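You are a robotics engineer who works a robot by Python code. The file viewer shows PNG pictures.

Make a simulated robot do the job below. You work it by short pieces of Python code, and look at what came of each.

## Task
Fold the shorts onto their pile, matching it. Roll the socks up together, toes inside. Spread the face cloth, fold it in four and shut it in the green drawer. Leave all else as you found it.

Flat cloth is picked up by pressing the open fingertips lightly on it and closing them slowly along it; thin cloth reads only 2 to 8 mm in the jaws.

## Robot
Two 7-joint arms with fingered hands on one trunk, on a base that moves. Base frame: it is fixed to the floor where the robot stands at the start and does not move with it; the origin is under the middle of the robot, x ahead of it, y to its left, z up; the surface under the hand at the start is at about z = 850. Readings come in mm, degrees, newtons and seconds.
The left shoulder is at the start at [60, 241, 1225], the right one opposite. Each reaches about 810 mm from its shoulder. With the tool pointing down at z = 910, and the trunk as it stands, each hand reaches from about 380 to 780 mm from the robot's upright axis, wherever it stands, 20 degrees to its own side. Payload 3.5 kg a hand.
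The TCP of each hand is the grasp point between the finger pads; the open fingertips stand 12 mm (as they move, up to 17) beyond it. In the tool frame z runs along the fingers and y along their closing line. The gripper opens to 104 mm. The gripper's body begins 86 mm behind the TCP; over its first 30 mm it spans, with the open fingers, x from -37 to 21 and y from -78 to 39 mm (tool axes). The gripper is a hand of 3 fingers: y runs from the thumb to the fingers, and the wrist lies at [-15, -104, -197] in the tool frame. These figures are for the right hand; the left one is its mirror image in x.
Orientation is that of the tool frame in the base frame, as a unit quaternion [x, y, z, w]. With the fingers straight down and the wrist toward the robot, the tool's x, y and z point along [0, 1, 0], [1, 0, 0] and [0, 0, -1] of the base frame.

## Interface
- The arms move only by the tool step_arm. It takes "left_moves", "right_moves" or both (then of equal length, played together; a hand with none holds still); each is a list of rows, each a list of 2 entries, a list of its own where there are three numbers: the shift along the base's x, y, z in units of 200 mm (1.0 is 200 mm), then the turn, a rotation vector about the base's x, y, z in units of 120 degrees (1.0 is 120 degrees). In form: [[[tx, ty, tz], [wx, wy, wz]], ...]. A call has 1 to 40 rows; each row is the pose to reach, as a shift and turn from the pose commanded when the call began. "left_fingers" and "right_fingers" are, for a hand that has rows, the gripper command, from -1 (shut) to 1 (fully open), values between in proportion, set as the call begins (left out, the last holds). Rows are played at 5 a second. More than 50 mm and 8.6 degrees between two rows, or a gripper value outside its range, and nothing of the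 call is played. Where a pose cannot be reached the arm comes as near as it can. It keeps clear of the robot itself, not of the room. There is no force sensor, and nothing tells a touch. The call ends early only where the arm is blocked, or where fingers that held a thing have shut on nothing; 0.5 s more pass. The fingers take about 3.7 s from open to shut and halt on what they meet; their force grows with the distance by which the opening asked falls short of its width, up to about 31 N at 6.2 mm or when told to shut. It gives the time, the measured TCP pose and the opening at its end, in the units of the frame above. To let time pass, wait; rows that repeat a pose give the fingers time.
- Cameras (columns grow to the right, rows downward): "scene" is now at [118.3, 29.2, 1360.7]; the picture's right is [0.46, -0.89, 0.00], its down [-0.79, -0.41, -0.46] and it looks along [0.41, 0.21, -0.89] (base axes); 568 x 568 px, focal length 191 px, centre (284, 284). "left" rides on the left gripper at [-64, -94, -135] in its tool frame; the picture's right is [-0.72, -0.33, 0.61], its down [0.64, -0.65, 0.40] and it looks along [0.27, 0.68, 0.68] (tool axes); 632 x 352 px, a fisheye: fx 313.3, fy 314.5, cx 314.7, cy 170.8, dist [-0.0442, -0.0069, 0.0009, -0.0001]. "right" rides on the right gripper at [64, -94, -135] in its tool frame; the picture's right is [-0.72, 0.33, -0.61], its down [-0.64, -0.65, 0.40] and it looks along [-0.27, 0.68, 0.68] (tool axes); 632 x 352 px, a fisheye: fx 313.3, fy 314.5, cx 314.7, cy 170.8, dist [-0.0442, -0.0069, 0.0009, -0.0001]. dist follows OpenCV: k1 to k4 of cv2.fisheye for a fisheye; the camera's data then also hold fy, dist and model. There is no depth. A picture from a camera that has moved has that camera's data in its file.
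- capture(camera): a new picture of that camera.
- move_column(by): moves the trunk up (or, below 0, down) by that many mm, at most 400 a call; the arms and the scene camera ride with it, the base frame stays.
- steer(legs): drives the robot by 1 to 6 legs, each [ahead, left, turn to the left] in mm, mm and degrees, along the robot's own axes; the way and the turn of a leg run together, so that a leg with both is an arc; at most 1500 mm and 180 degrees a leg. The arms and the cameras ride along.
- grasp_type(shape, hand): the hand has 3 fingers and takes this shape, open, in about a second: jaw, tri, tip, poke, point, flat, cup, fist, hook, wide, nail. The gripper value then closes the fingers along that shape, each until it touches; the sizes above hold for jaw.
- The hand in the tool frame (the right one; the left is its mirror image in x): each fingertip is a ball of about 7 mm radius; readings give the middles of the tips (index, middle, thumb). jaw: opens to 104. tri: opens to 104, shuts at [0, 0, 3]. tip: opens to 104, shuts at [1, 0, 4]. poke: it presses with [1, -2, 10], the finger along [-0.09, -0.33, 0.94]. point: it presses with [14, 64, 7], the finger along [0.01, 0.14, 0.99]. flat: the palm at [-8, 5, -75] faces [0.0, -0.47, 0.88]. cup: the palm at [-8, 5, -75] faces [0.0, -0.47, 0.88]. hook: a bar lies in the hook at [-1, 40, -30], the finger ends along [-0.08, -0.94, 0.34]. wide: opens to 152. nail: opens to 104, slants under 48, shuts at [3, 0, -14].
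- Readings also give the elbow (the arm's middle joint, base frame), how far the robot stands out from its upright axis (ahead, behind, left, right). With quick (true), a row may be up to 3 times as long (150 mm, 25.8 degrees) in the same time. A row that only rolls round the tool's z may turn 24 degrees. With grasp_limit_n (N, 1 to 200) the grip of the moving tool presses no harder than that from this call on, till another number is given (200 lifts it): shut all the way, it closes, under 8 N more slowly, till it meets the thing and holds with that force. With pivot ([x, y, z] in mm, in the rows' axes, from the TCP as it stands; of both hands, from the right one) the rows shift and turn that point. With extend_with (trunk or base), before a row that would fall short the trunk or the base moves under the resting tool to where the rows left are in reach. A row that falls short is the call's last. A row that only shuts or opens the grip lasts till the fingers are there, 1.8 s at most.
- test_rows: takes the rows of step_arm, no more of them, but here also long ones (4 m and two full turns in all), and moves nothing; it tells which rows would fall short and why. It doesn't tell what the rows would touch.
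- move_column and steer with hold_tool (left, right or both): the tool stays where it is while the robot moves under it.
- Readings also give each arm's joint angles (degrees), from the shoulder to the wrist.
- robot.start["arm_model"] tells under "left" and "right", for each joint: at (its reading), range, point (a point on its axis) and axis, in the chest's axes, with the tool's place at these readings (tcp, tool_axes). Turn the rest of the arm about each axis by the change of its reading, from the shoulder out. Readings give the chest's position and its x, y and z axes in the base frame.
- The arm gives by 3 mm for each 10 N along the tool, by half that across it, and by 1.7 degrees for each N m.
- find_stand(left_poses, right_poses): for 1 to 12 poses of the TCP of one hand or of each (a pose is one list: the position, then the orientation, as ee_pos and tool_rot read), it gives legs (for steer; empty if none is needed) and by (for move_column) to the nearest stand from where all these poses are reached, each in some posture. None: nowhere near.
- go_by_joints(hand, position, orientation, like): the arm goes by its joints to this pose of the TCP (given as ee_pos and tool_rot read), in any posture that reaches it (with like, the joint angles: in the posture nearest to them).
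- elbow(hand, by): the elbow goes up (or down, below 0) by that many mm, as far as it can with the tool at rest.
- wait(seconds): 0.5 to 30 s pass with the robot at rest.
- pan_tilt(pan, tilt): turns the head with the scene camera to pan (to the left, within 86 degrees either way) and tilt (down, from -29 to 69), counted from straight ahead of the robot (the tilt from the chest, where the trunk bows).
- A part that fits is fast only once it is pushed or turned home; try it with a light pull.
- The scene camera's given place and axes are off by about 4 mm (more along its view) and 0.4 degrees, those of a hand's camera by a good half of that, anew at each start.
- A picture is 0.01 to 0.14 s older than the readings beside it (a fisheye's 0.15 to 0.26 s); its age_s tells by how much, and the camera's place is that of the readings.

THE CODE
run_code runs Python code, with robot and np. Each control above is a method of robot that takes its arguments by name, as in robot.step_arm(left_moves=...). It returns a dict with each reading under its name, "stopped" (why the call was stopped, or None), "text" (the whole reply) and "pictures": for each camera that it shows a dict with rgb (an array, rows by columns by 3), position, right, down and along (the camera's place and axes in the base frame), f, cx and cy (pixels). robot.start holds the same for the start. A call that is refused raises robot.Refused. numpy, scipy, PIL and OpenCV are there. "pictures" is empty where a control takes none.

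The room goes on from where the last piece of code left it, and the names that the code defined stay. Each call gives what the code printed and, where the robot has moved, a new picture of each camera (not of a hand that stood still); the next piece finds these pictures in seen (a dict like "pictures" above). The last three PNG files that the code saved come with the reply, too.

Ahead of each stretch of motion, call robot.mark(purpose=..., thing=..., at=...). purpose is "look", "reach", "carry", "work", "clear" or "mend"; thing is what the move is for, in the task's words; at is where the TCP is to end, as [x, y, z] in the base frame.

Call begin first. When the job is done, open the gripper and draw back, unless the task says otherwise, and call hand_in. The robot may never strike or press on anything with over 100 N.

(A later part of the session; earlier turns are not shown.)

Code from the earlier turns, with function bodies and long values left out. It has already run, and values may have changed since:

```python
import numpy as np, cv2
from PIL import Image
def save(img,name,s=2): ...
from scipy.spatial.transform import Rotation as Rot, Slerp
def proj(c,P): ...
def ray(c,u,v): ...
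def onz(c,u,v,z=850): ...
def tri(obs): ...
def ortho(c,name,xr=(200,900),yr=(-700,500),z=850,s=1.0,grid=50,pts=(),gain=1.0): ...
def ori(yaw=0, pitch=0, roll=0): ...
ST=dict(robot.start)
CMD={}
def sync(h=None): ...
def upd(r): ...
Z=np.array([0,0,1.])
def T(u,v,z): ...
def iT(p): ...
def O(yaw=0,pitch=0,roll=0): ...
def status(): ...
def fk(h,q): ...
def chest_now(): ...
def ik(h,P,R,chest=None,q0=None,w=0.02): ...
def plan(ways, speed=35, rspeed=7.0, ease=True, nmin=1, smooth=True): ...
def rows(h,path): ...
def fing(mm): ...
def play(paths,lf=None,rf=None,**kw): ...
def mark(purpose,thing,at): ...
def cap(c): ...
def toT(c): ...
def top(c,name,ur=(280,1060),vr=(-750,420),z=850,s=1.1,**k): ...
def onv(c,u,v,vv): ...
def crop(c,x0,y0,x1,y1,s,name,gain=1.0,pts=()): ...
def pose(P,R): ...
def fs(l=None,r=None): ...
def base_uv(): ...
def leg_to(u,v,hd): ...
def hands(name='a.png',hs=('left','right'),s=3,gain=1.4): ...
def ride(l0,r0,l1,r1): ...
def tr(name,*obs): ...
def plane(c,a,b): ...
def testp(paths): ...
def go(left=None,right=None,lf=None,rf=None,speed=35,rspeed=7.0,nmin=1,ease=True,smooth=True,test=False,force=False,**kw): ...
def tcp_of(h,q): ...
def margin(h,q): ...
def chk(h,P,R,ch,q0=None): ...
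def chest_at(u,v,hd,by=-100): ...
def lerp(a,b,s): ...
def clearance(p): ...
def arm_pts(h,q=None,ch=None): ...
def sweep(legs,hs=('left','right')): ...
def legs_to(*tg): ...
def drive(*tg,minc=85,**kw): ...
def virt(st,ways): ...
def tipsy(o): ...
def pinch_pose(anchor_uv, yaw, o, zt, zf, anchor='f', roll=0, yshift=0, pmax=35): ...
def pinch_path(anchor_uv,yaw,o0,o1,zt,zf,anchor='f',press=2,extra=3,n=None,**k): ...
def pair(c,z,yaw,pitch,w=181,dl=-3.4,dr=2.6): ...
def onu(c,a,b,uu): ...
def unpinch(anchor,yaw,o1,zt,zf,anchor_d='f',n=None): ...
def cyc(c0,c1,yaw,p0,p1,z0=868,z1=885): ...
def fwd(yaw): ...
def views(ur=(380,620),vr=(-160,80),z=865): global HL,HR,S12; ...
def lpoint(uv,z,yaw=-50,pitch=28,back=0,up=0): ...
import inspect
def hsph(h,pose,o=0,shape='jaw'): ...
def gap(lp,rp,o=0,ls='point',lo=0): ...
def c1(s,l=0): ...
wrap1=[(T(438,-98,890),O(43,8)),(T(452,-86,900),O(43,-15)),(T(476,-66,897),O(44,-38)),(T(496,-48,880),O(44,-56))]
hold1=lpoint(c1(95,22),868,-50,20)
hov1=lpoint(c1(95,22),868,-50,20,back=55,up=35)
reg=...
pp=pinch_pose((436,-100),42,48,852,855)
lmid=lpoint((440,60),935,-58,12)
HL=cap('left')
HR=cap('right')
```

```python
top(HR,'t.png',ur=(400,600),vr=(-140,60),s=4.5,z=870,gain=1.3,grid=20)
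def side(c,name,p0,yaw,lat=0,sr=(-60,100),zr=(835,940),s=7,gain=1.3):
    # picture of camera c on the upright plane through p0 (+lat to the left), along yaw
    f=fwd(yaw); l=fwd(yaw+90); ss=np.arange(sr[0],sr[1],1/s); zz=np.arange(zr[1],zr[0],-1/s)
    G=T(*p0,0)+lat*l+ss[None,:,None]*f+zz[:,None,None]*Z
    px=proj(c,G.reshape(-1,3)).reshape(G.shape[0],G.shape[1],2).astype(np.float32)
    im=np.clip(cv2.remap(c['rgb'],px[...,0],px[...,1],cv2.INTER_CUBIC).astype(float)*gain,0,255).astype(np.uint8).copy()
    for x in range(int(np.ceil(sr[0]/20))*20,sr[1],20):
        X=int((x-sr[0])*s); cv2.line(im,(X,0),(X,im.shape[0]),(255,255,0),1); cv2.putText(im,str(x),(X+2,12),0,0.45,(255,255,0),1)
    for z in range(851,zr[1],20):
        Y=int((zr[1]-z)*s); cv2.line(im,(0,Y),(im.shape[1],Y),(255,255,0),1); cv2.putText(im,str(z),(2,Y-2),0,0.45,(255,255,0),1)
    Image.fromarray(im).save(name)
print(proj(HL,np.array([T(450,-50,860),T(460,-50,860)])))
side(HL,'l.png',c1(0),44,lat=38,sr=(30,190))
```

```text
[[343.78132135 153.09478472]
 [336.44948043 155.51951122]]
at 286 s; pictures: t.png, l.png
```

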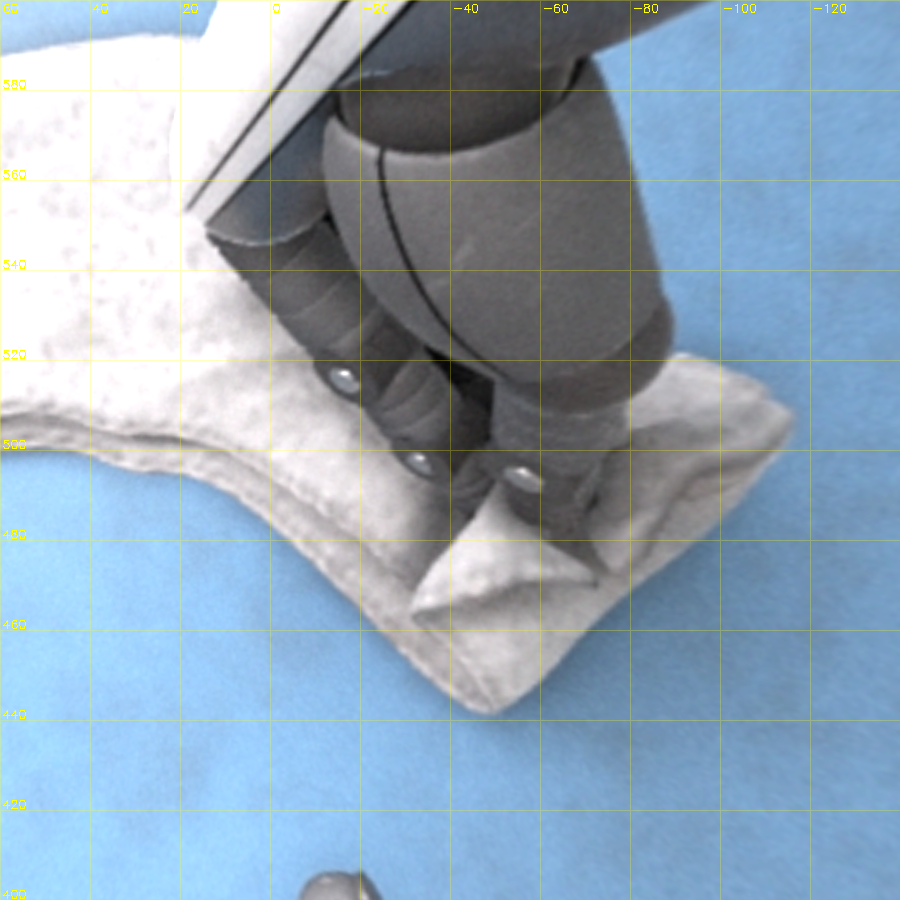

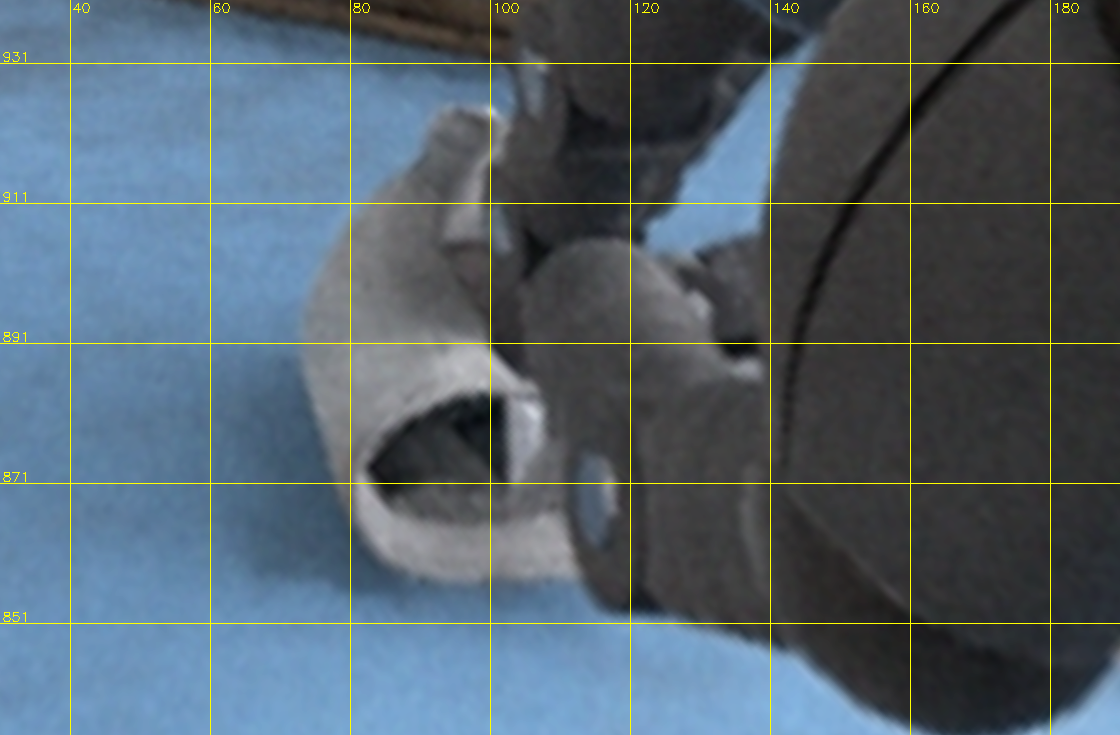

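```python
rw=(T(*c1(139,-12),875),O(44,-56))
hold1=lpoint(c1(106,0),866,-50,20)
ab=lpoint(c1(106,6),897,-50,20)
print(gap(hold1,rw),gap(ab,rw))
mark('work','socks (hold the first turn)',hold1[0])
go(left=[ab,hold1],right=[rw,rw],speed=[25,12])
status()
HL=cap('left'); HR=cap('right')
side(HL,'l.png',c1(0),44,lat=30,sr=(30,190))
top(HR,'t.png',ur=(400,600),vr=(-140,60),s=4.5,z=870,gain=1.3,grid=20)
```

```text
11.589640223759584 22.351429421839853
t 288.2 stopped None base [31.1, 306.9, -2.9] uv [ 71. 300.] chest [ 112.  294. 1228.] pitch 6.3 travel [-322.0, 432.0] out [620.0, 240.0, 300.0, 400.0]
  left uvz [4.465e+02 8.000e-01 8.505e+02] cmd [4.467e+02 6.000e-01 8.507e+02] ypr [-49.9  20.1  -0.1] open 0.0 q [55, -9, -92, 79, -2, -56, 68] elb [ 378.  414. 1031.]
  right uvz [508.3 -42.2 875. ] cmd [508.3 -42.  875. ] ypr [ 43.5 -55.9  -0.2] open 0.0 q [67, 20, -63, 61, 52, -107, -21] elb [ 330.  -71. 1092.]
at 288 s; pictures: scene, right, left, l.png, t.png
```

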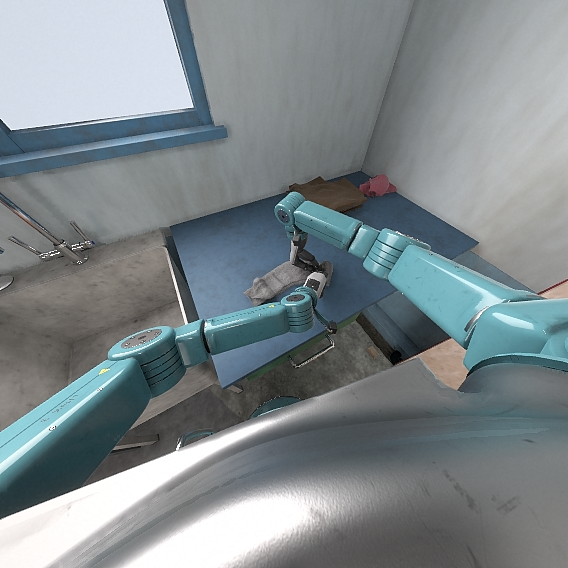

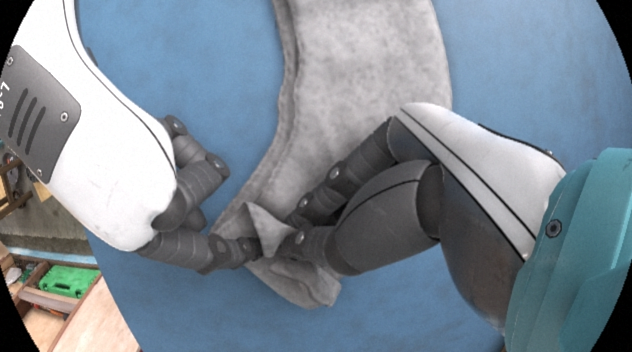

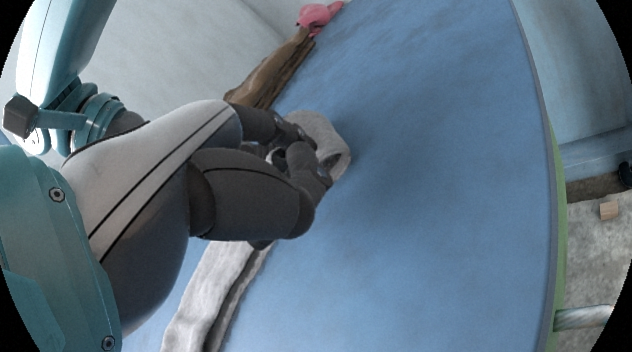

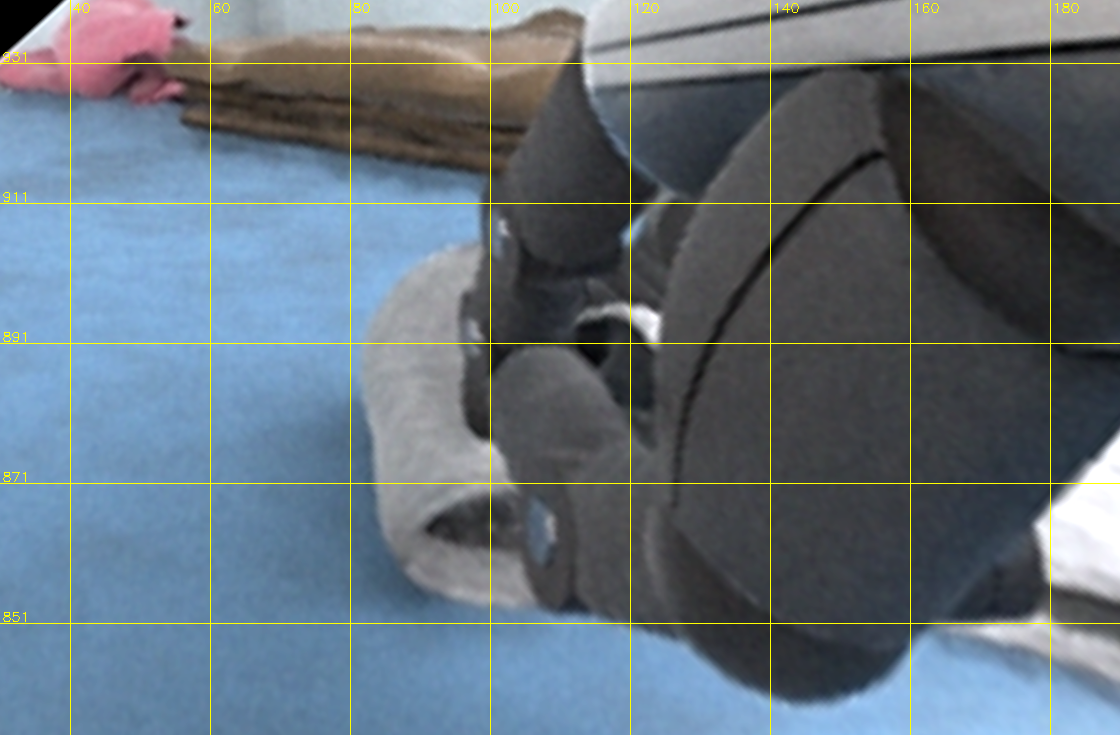

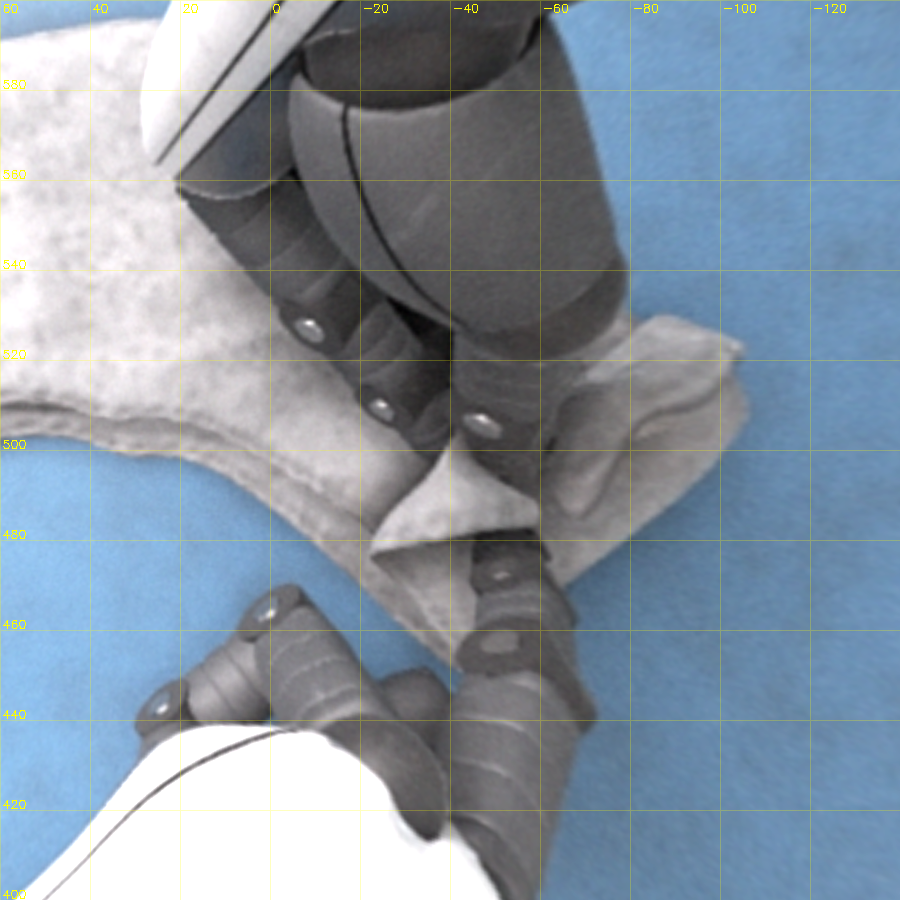

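```python
g2=pinch_pose(c1(117,-24),44,38,852,866)
print(np.round(iT(g2[0])),g2[1].as_euler('xyz',degrees=True))
reg=[(T(*c1(146,-13),886),O(44,-52)),(T(*c1(146,-17),903),O(44,-35)),(T(*c1(118,-24),912),O(44,-5)),(g2[0]+30*Z,g2[1])]
print([round(gap(hold1,w,o)) for w,o in zip(reg+[g2],(12,25,38,38,38))])
mark('reach','socks (rear of the first turn)',g2[0])
go(right=reg,rf=38,speed=[5,10,25,25],rspeed=7)
status(); print(ST['right_fingertips'])
HL=cap('left'); HR=cap('right')
side(HL,'l.png',c1(0),44,lat=30,sr=(30,190))
crop(HR,170,110,430,352,4,'r.png',1.3)
```

```text
[482. -84. 869.] [1.63063789e+02 1.27222187e-14 1.41500000e+02]
[19, 23, 25, 16, 5]
t 291.7 stopped None base [31.1, 306.9, -2.9] uv [ 71. 300.] chest [ 112.  295. 1228.] pitch 6.3 travel [-322.0, 432.0] out [520.0, 240.0, 300.0, 560.0]
  left uvz [446.9   1.  850.4] cmd [4.467e+02 6.000e-01 8.507e+02] ypr [-49.9  20.   -0. ] open 96.0 q [55, -9, -92, 79, -2, -56, 68] elb [ 378.  414. 1032.]
  right uvz [483.2 -84.8 899.6] cmd [482.4 -83.7 899.5] ypr [43.8 17.2  0.1] open 39.7 q [17, 58, -16, 98, 99, -52, -53] elb [ 100. -204. 1068.]
[[6.5, 25.7, 3.7], [-11.2, 25.6, 3.9], [-0.4, -28.7, 3.2]]
at 292 s; pictures: scene, right, left, l.png, r.png
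```

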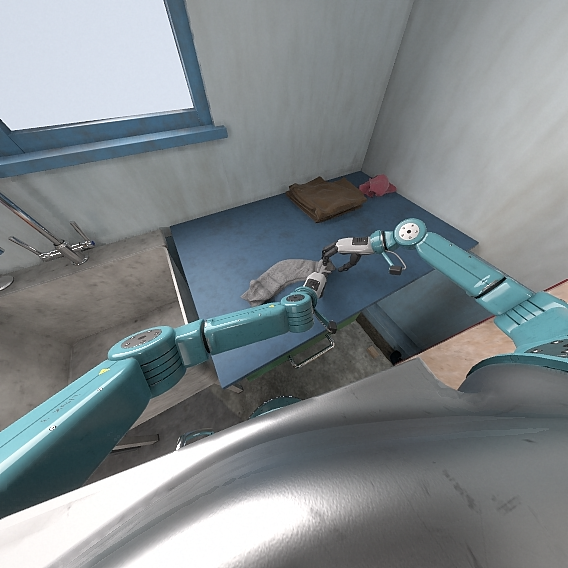

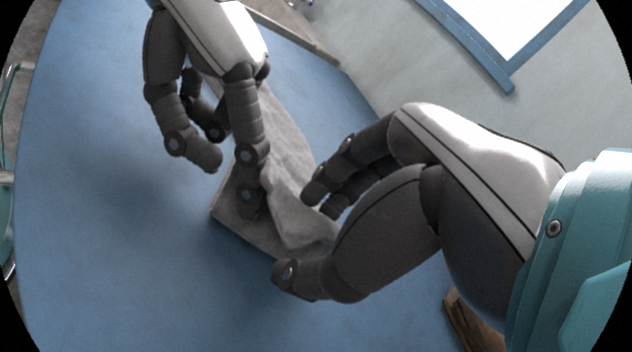

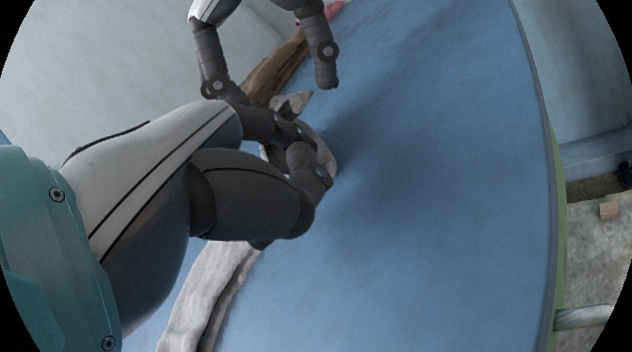

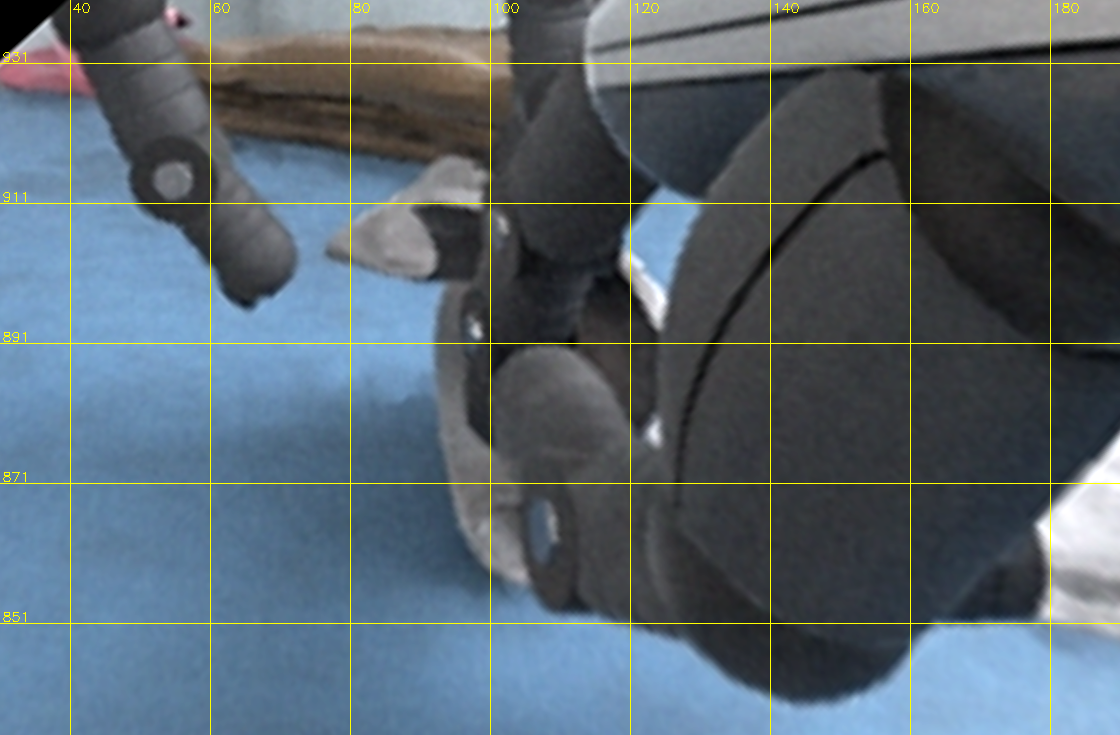

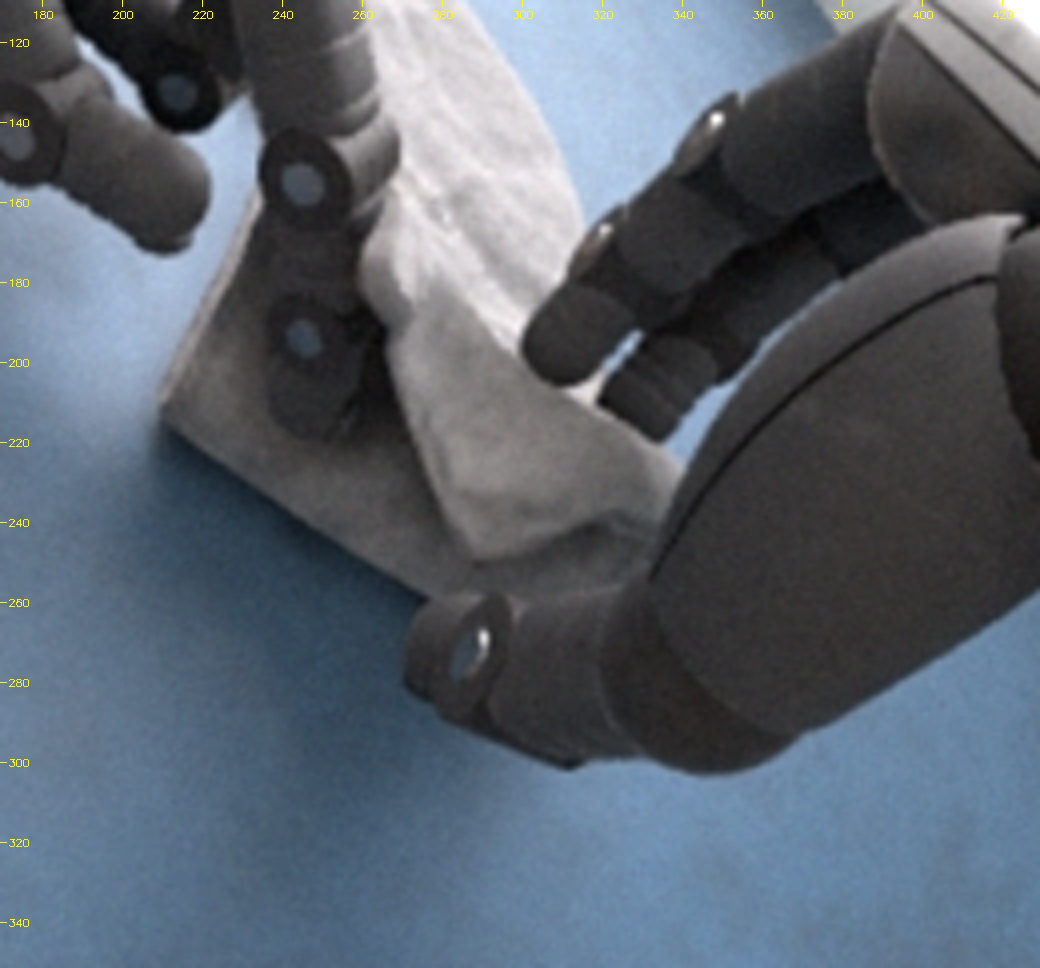

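```python
def sl(P):
    q=iT(P); d=np.array([q[0]-400,q[1]+130]); return np.round([d@[0.719,0.695],d@[-0.695,0.719],q[2]])
for px in [(210,213),(240,235),(275,259)]: print(sl(onz(HR,*px,857)) if 1 else 0)
S=cap('scene'); crop(S,290,240,360,300,12,'s.png',1.3)
crop(HL,250,60,360,190,8,'l.png',1.4)
```

```text
[ 99.  21. 857.]
[100.  -4. 857.]
[102. -33. 857.]
at 292 s; pictures: s.png, l.png
```

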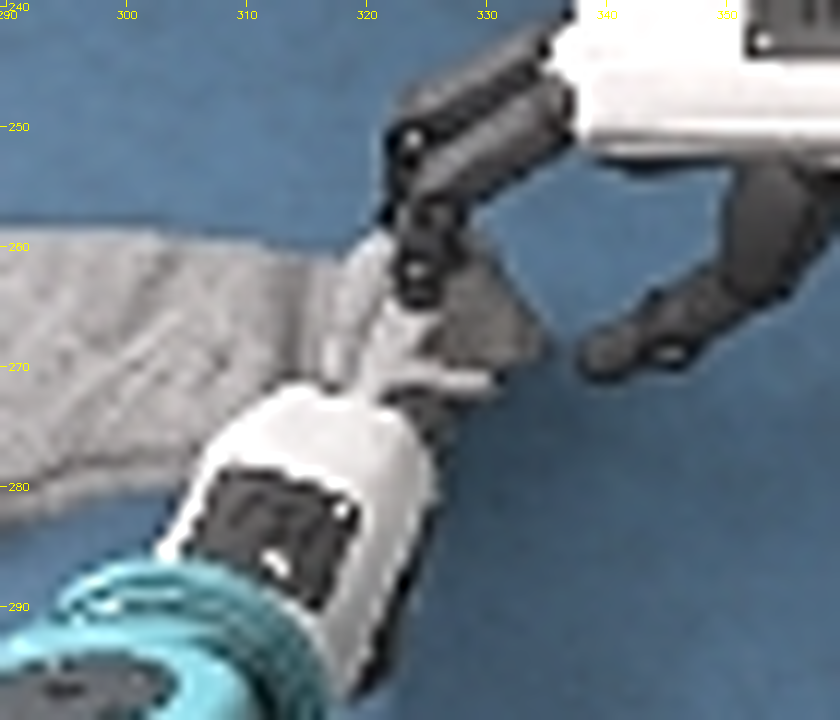

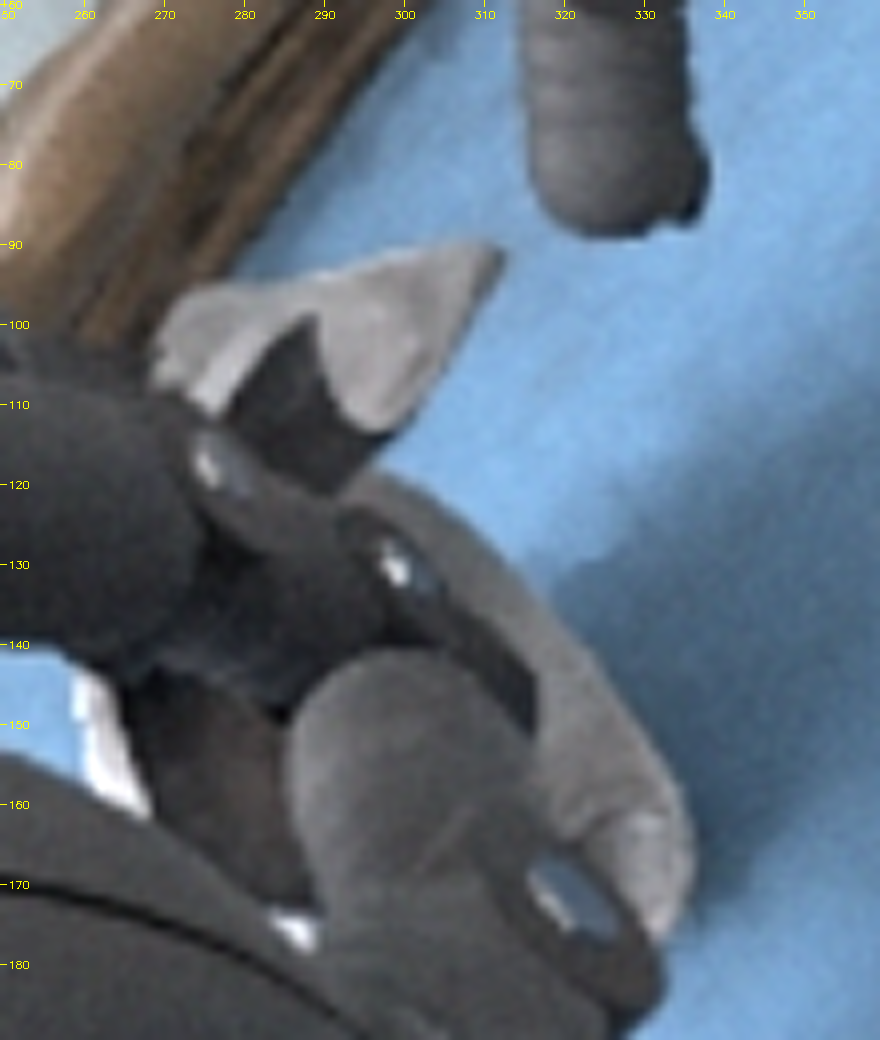

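```python
A=c1(128,-24)
g2=pinch_pose(A,44,38,852,867)
print(gap(hold1,g2,38))
go(right=[(T(*c1(102,-24),890),g2[1]),g2],speed=12)
hov=lpoint(c1(125,62),900,-48,20)
path=pinch_path(A,44,38,6,852,867,n=7,pmax=33,press=1.5,extra=3)
lp=plan({'left':[lpoint(c1(108,14),888,-50,20),hov]},speed=16,nmin=len(path))['left']
print(len(path),len(lp),[round(gap(a,b,20)) for a,b in zip(lp,path)])
mark('reach','socks (rear of the first turn)',path[-1][0])
play({'right':path,'left':lp[:len(path)]},rf=0)
status(); print(ST['right_fingertips'])
HL=cap('left'); HR=cap('right')
side(HL,'l.png',c1(0),44,lat=25,sr=(60,220))
crop(HR,170,110,430,352,4,'r.png',1.3)
```

```text
12.07293648754932
10 10 [10, 15, 19, 24, 28, 35, 43, 50, 57, 64]
t 295.4 stopped None base [31.1, 306.9, -2.9] uv [ 71. 300.] chest [ 111.  295. 1228.] pitch 6.3 travel [-322.0, 432.0] out [520.0, 240.0, 290.0, 520.0]
  left uvz [415.4  57.9 885.2] cmd [415.3  57.3 884.7] ypr [-47.7  19.9  -0.3] open 96.0 q [54, 0, -92, 101, -3, -70, 69] elb [ 391.  461. 1024.]
  right uvz [504.5 -63.5 870. ] cmd [503.8 -63.1 867.8] ypr [43.8 33.2 -0. ] open 0.0 q [12, 44, -9, 86, 112, -52, -77] elb [ 101. -160. 1012.]
[[6.1, 5.1, 5.0], [-8.2, 4.3, 4.3], [1.3, -11.9, 2.7]]
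at 295 s; pictures: scene, right, left, l.png, r.png
```

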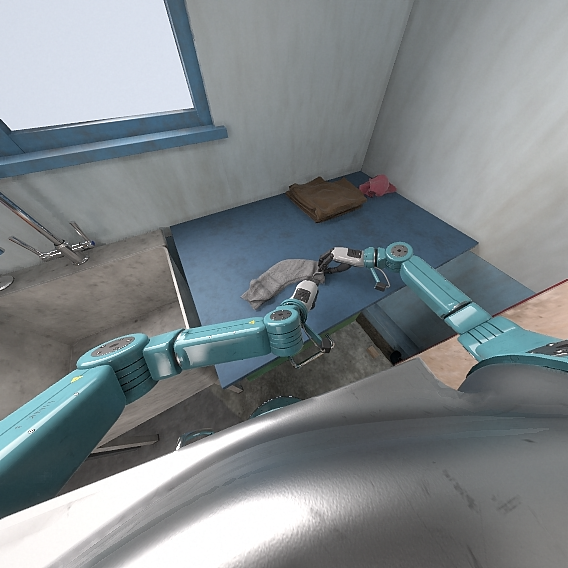

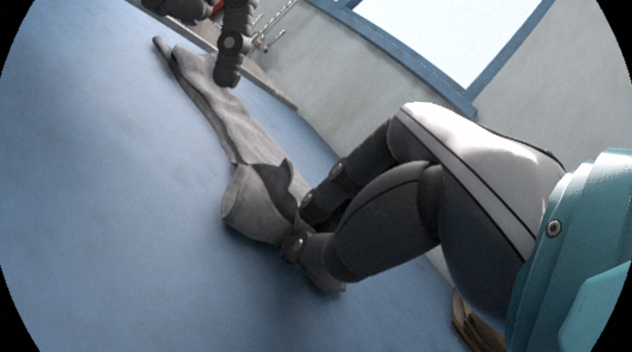

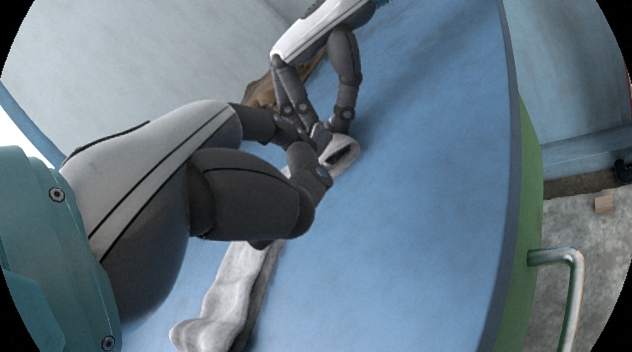

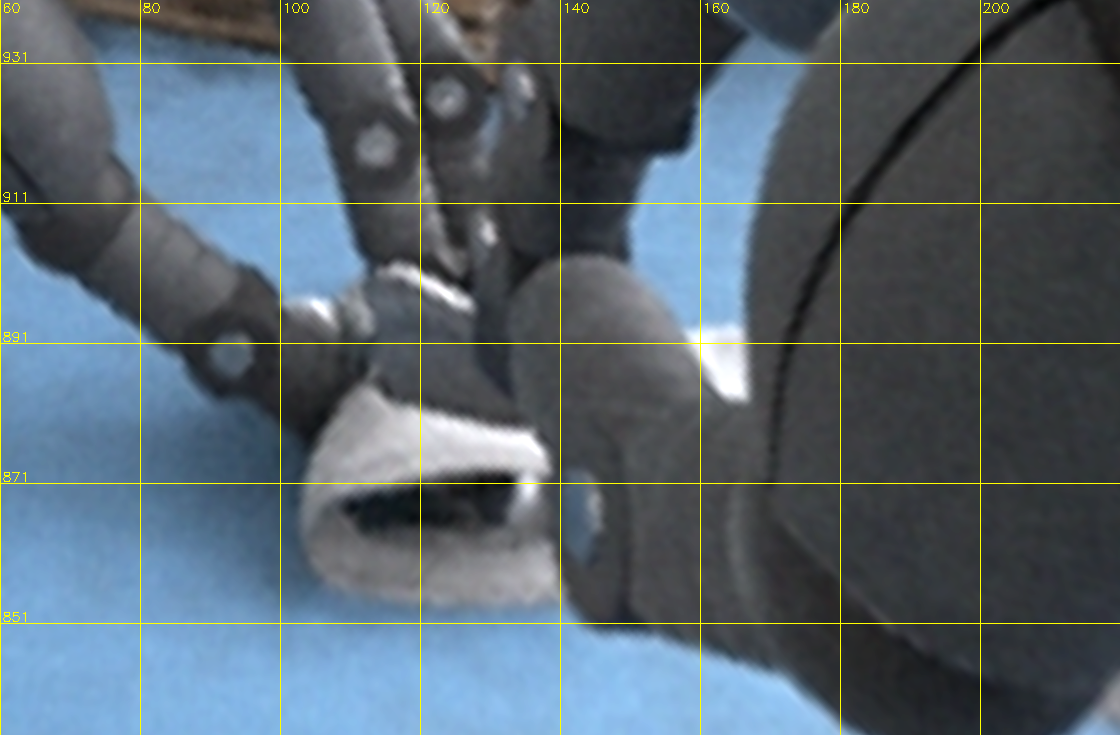

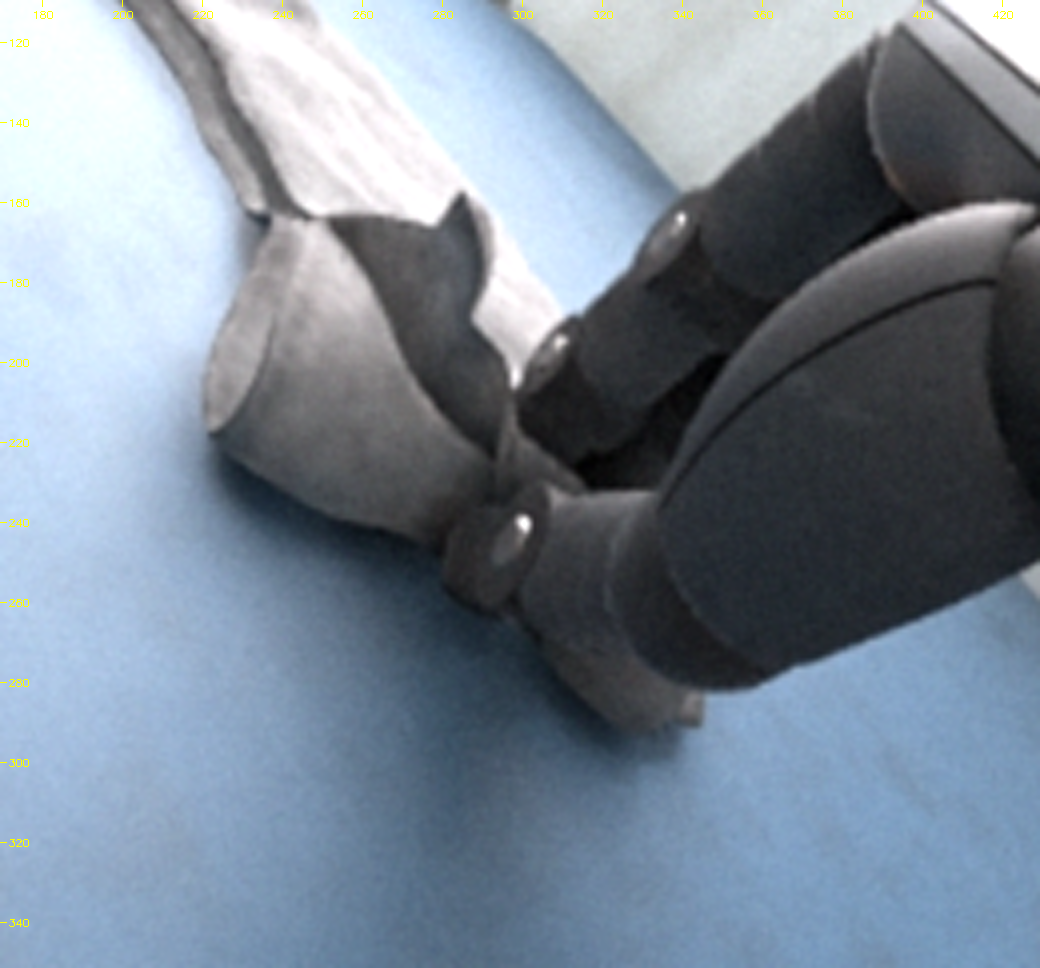

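```python
wrap2=[(T(508,-59,892),O(44,15)),(T(520,-47,908),O(46,-10)),(T(537,-29,905),O(49,-35)),(T(550,-14,886),O(52,-56))]
l0=CMD['left']; l1=lpoint(c1(172,72),905,-42,20)
lw=[lerp(l0,l1,s) if len(inspect.signature(lerp).parameters)==3 else None for s in (.2,.45,.75,1)]
print([round(gap(a,b)) for a,b in zip(lw,wrap2)])
mark('work','socks (second half turn)',wrap2[-1][0])
go(right=wrap2,left=lw,speed=18,rspeed=6.5)
status(); print(ST['right_fingertips'])
HL=cap('left'); HR=cap('right')
side(HL,'l.png',c1(0),44,lat=30,sr=(100,260))
top(HR,'t.png',ur=(440,640),vr=(-100,100),s=4.5,z=872,gain=1.2,grid=20)
```

```text
Traceback (most recent call last):
  File "code96", line 3, in <module>
    lw=[lerp(l0,l1,s) if len(inspect.signature(lerp).parameters)==3 else None for s in (.2,.45,.75,1)]
        ~~~~^^^^^^^^^
  File "code41", line 2, in lerp
    def lerp(a,b,s): return np.asarray(a,float)+(np.asarray(b,float)-np.asarray(a,float))*s
                            ~~~~~~~~~~^^^^^^^^^
ValueError: setting an array element with a sequence. The requested array has an inhomogeneous shape after 1 dimensions. The detected shape was (2,) + inhomogeneous part.
at 295 s; pictures: none, as the robot has not moved
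```

```python
def mix(a,b,s): return (a[0]+(b[0]-a[0])*s, Slerp([0,1],Rot.concatenate([a[1],b[1]]))(s))
lw=[mix(l0,l1,s) for s in (.2,.45,.75,1)]
print([round(gap(a,b)) for a,b in zip(lw,wrap2)])
mark('work','socks (second half turn)',wrap2[-1][0])
go(right=wrap2,left=lw,speed=18,rspeed=6.5)
status(); print(ST['right_fingertips'])
HL=cap('left'); HR=cap('right')
side(HL,'l.png',c1(0),44,lat=30,sr=(100,260))
top(HR,'t.png',ur=(440,640),vr=(-100,100),s=4.5,z=872,gain=1.2,grid=20)
```

```text
[66, 69, 72, 69]
t 299.2 stopped None base [31.1, 306.9, -2.9] uv [ 71. 300.] chest [ 112.  294. 1228.] pitch 6.3 travel [-322.0, 432.0] out [640.0, 240.0, 300.0, 340.0]
  left uvz [436.3  93.2 889.3] cmd [436.5  93.6 889.7] ypr [-42.2  20.   -0.3] open 96.0 q [54, 5, -90, 107, -4, -75, 71] elb [ 396.  486. 1022.]
  right uvz [550.3 -13.8 886.3] cmd [550. -14. 886.] ypr [ 51.2 -55.6  -0.4] open 0.0 q [73, 10, -67, 46, 51, -102, -30] elb [ 359.  -21. 1115.]
[[5.3, 2.8, 3.6], [-10.3, 1.5, 3.0], [1.3, -12.0, 4.3]]
at 299 s; pictures: scene, right, left, l.png, t.png
```

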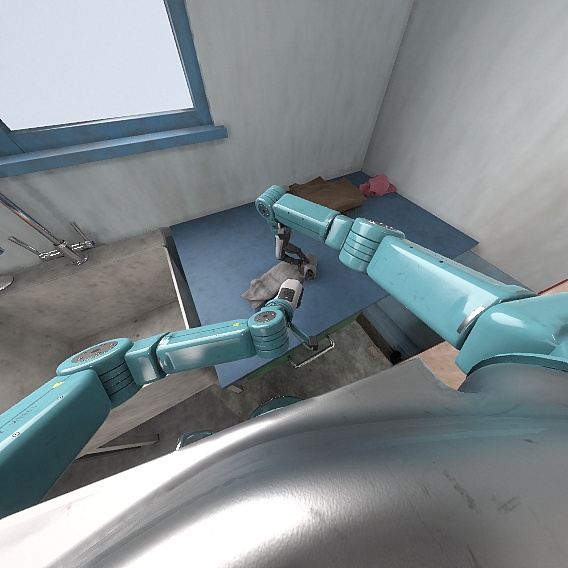

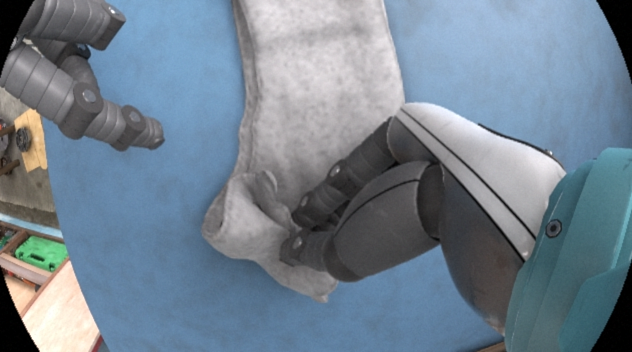

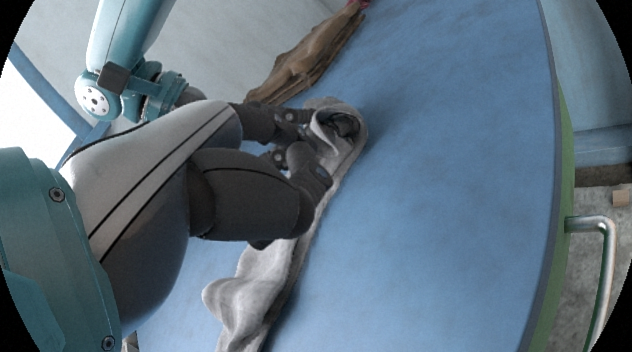

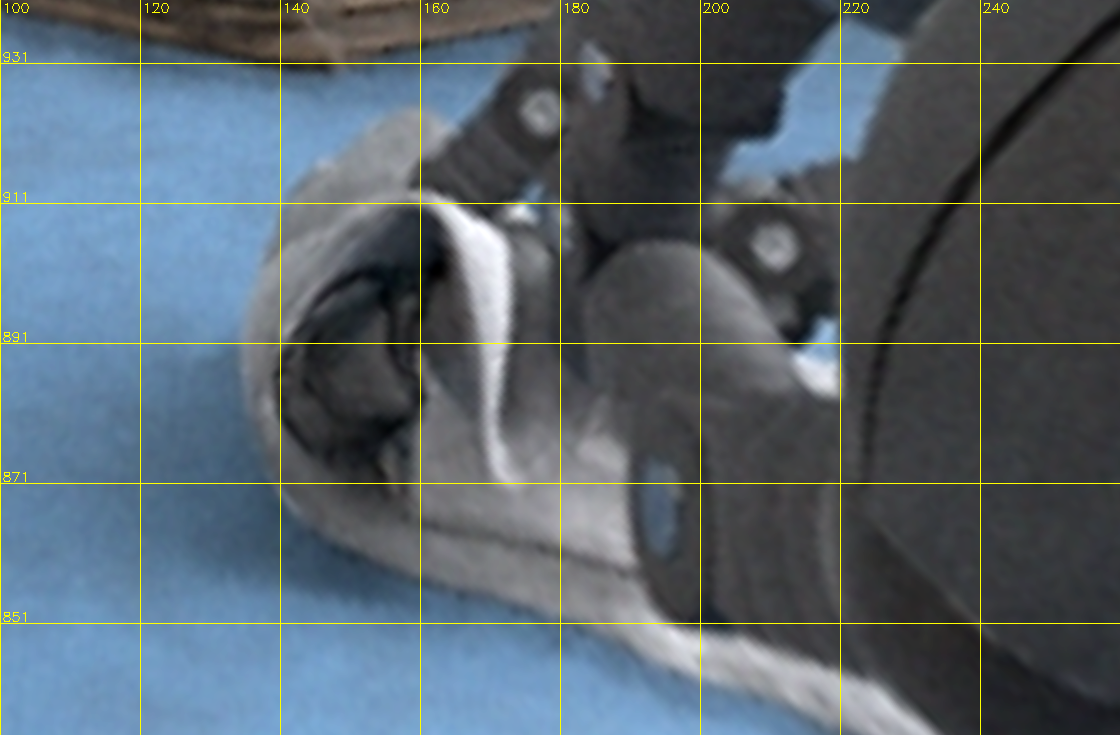

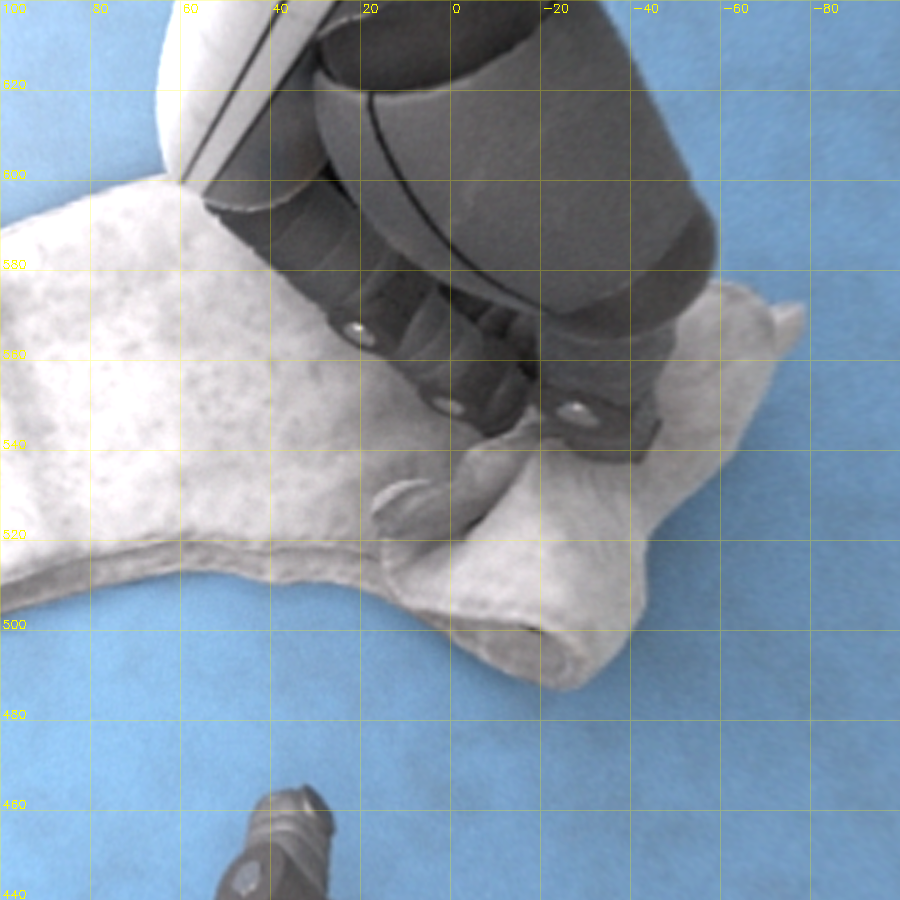

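```python
rw=(T(556,-2,878),O(60,-57))
hold=lpoint((533,-16),877,-38,20); ab=lpoint((527,-12),912,-38,20)
print(gap(hold,rw),gap(ab,rw))
mark('work','socks (hold the roll)',hold[0])
go(left=[ab,hold],right=[rw,rw],speed=[22,12])
status()
def look2(p0,yaw,lat=45,ur=(440,660),vr=(-100,140),z=875):
    global HL,HR
    HL=cap('left'); HR=cap('right')
    side(HL,'l.png',p0,yaw,lat=lat,sr=(-70,70),s=6)
    crop(HR,170,100,430,352,3,'r.png',1.3)
    a=Image.open('l.png'); b=Image.open('r.png'); im=Image.new('RGB',(a.width+b.width,max(a.height,b.height))); im.paste(a,(0,0)); im.paste(b,(a.width,0)); im.save('a.png')
    import os; os.remove('l.png'); os.remove('r.png')
look2((540,-20),58)
```

```text
3.905984668152602 18.501439547758736
t 301.3 stopped None base [31.1, 306.9, -2.9] uv [ 71. 300.] chest [ 112.  295. 1228.] pitch 6.3 travel [-322.0, 432.0] out [640.0, 240.0, 300.0, 330.0]
  left uvz [491.8  33.9 861.7] cmd [492.3  33.5 861.7] ypr [-38.1  20.1  -0.1] open 0.0 q [55, -6, -88, 81, -5, -64, 72] elb [ 383.  428. 1030.]
  right uvz [556.4  -1.6 878.3] cmd [556.  -2. 878.] ypr [ 59.7 -56.8  -0. ] open 0.0 q [72, 7, -69, 45, 50, -101, -36] elb [ 362.   -7. 1113.]
at 301 s; pictures: scene, right, left, a.png
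```

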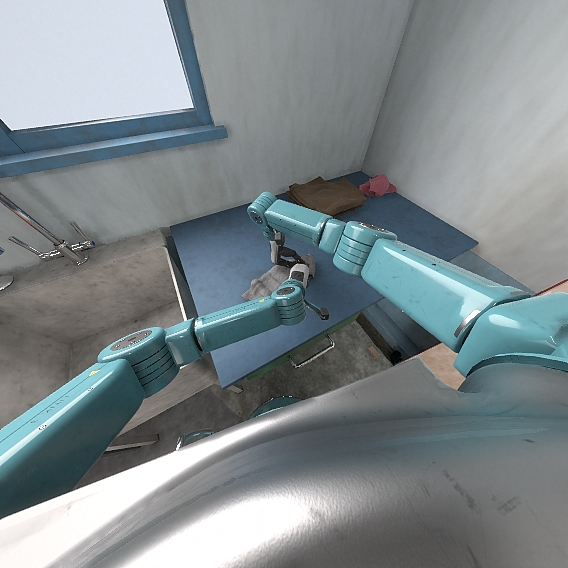

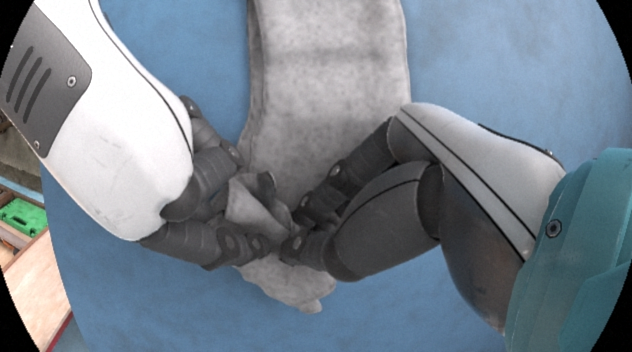

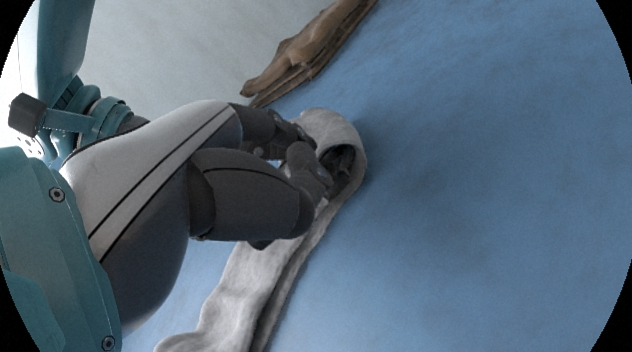

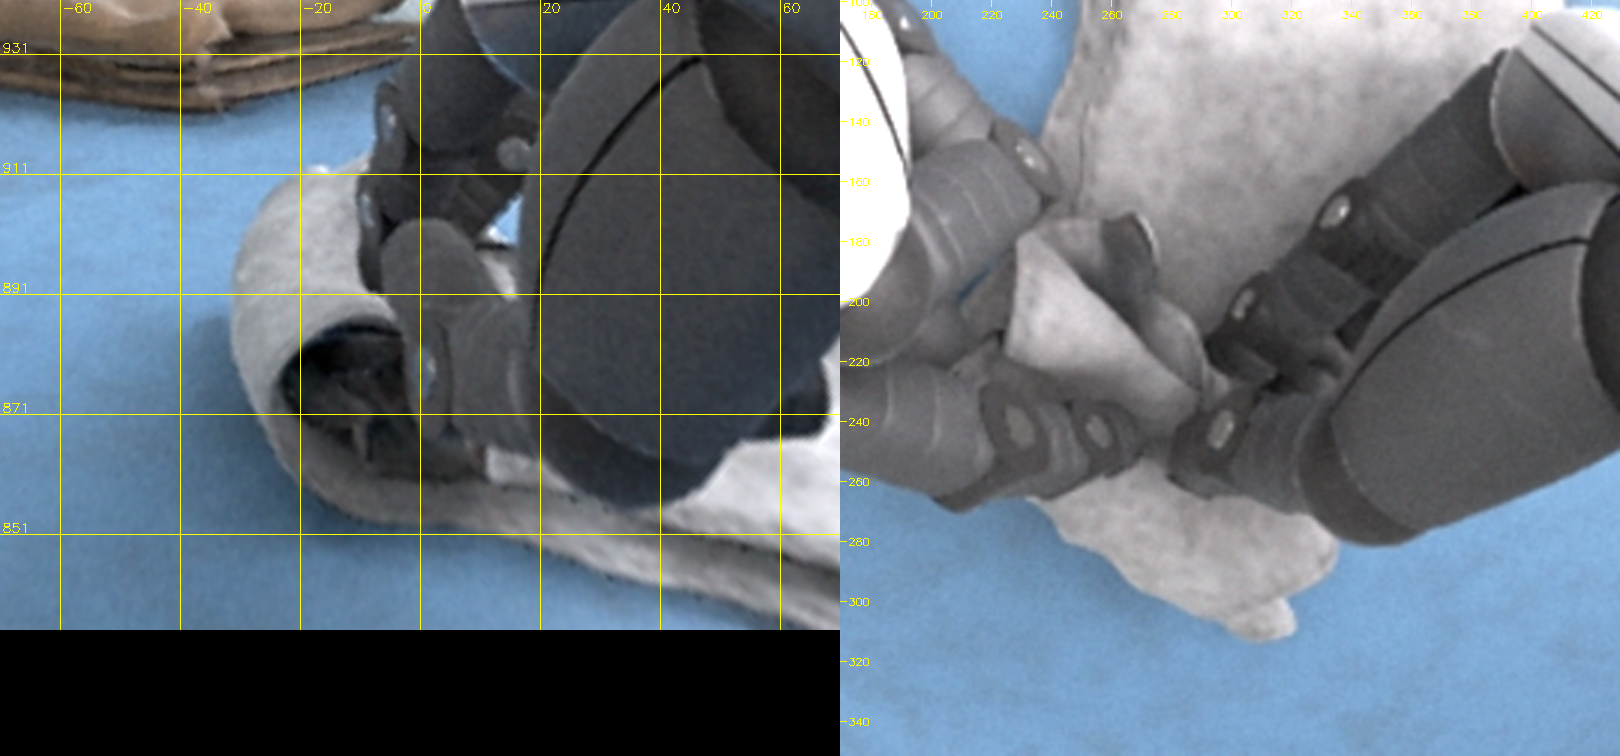

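```python
reg=[(T(561,6,888),O(60,-53)),(T(564,8,905),O(61,-38)),(T(556,-8,925),O(63,-18))]
print([round(gap(hold,w,o)) for w,o in zip(reg,(12,28,50))])
mark('reach','socks (rear of the roll)',T(548,-25,872))
go(right=reg,rf=56,speed=[5,10,20],rspeed=7)
status(); print(ST['right_fingertips'])
look2((540,-20),58)
top(HR,'t.png',ur=(460,660),vr=(-100,100),s=4.5,z=872,gain=1.2,grid=20)
```

```text
[11, 16, 25]
t 303.5 stopped None base [31.1, 306.9, -2.9] uv [ 71. 300.] chest [ 112.  294. 1228.] pitch 6.3 travel [-322.0, 432.0] out [590.0, 240.0, 300.0, 460.0]
  left uvz [491.9  34.  861.6] cmd [492.3  33.5 861.7] ypr [-38.1  20.1  -0.1] open 96.0 q [55, -6, -88, 81, -5, -64, 72] elb [ 383.  428. 1030.]
  right uvz [556.1  -8.2 925.4] cmd [556.  -8. 925.] ypr [ 62.6 -18.   -0.2] open 57.3 q [63, 33, -49, 80, 70, -89, -39] elb [ 288. -131. 1095.]
[[6.1, 35.6, 3.1], [-10.9, 34.9, 3.0], [0.5, -35.6, 2.7]]
at 304 s; pictures: scene, right, a.png, t.png
```

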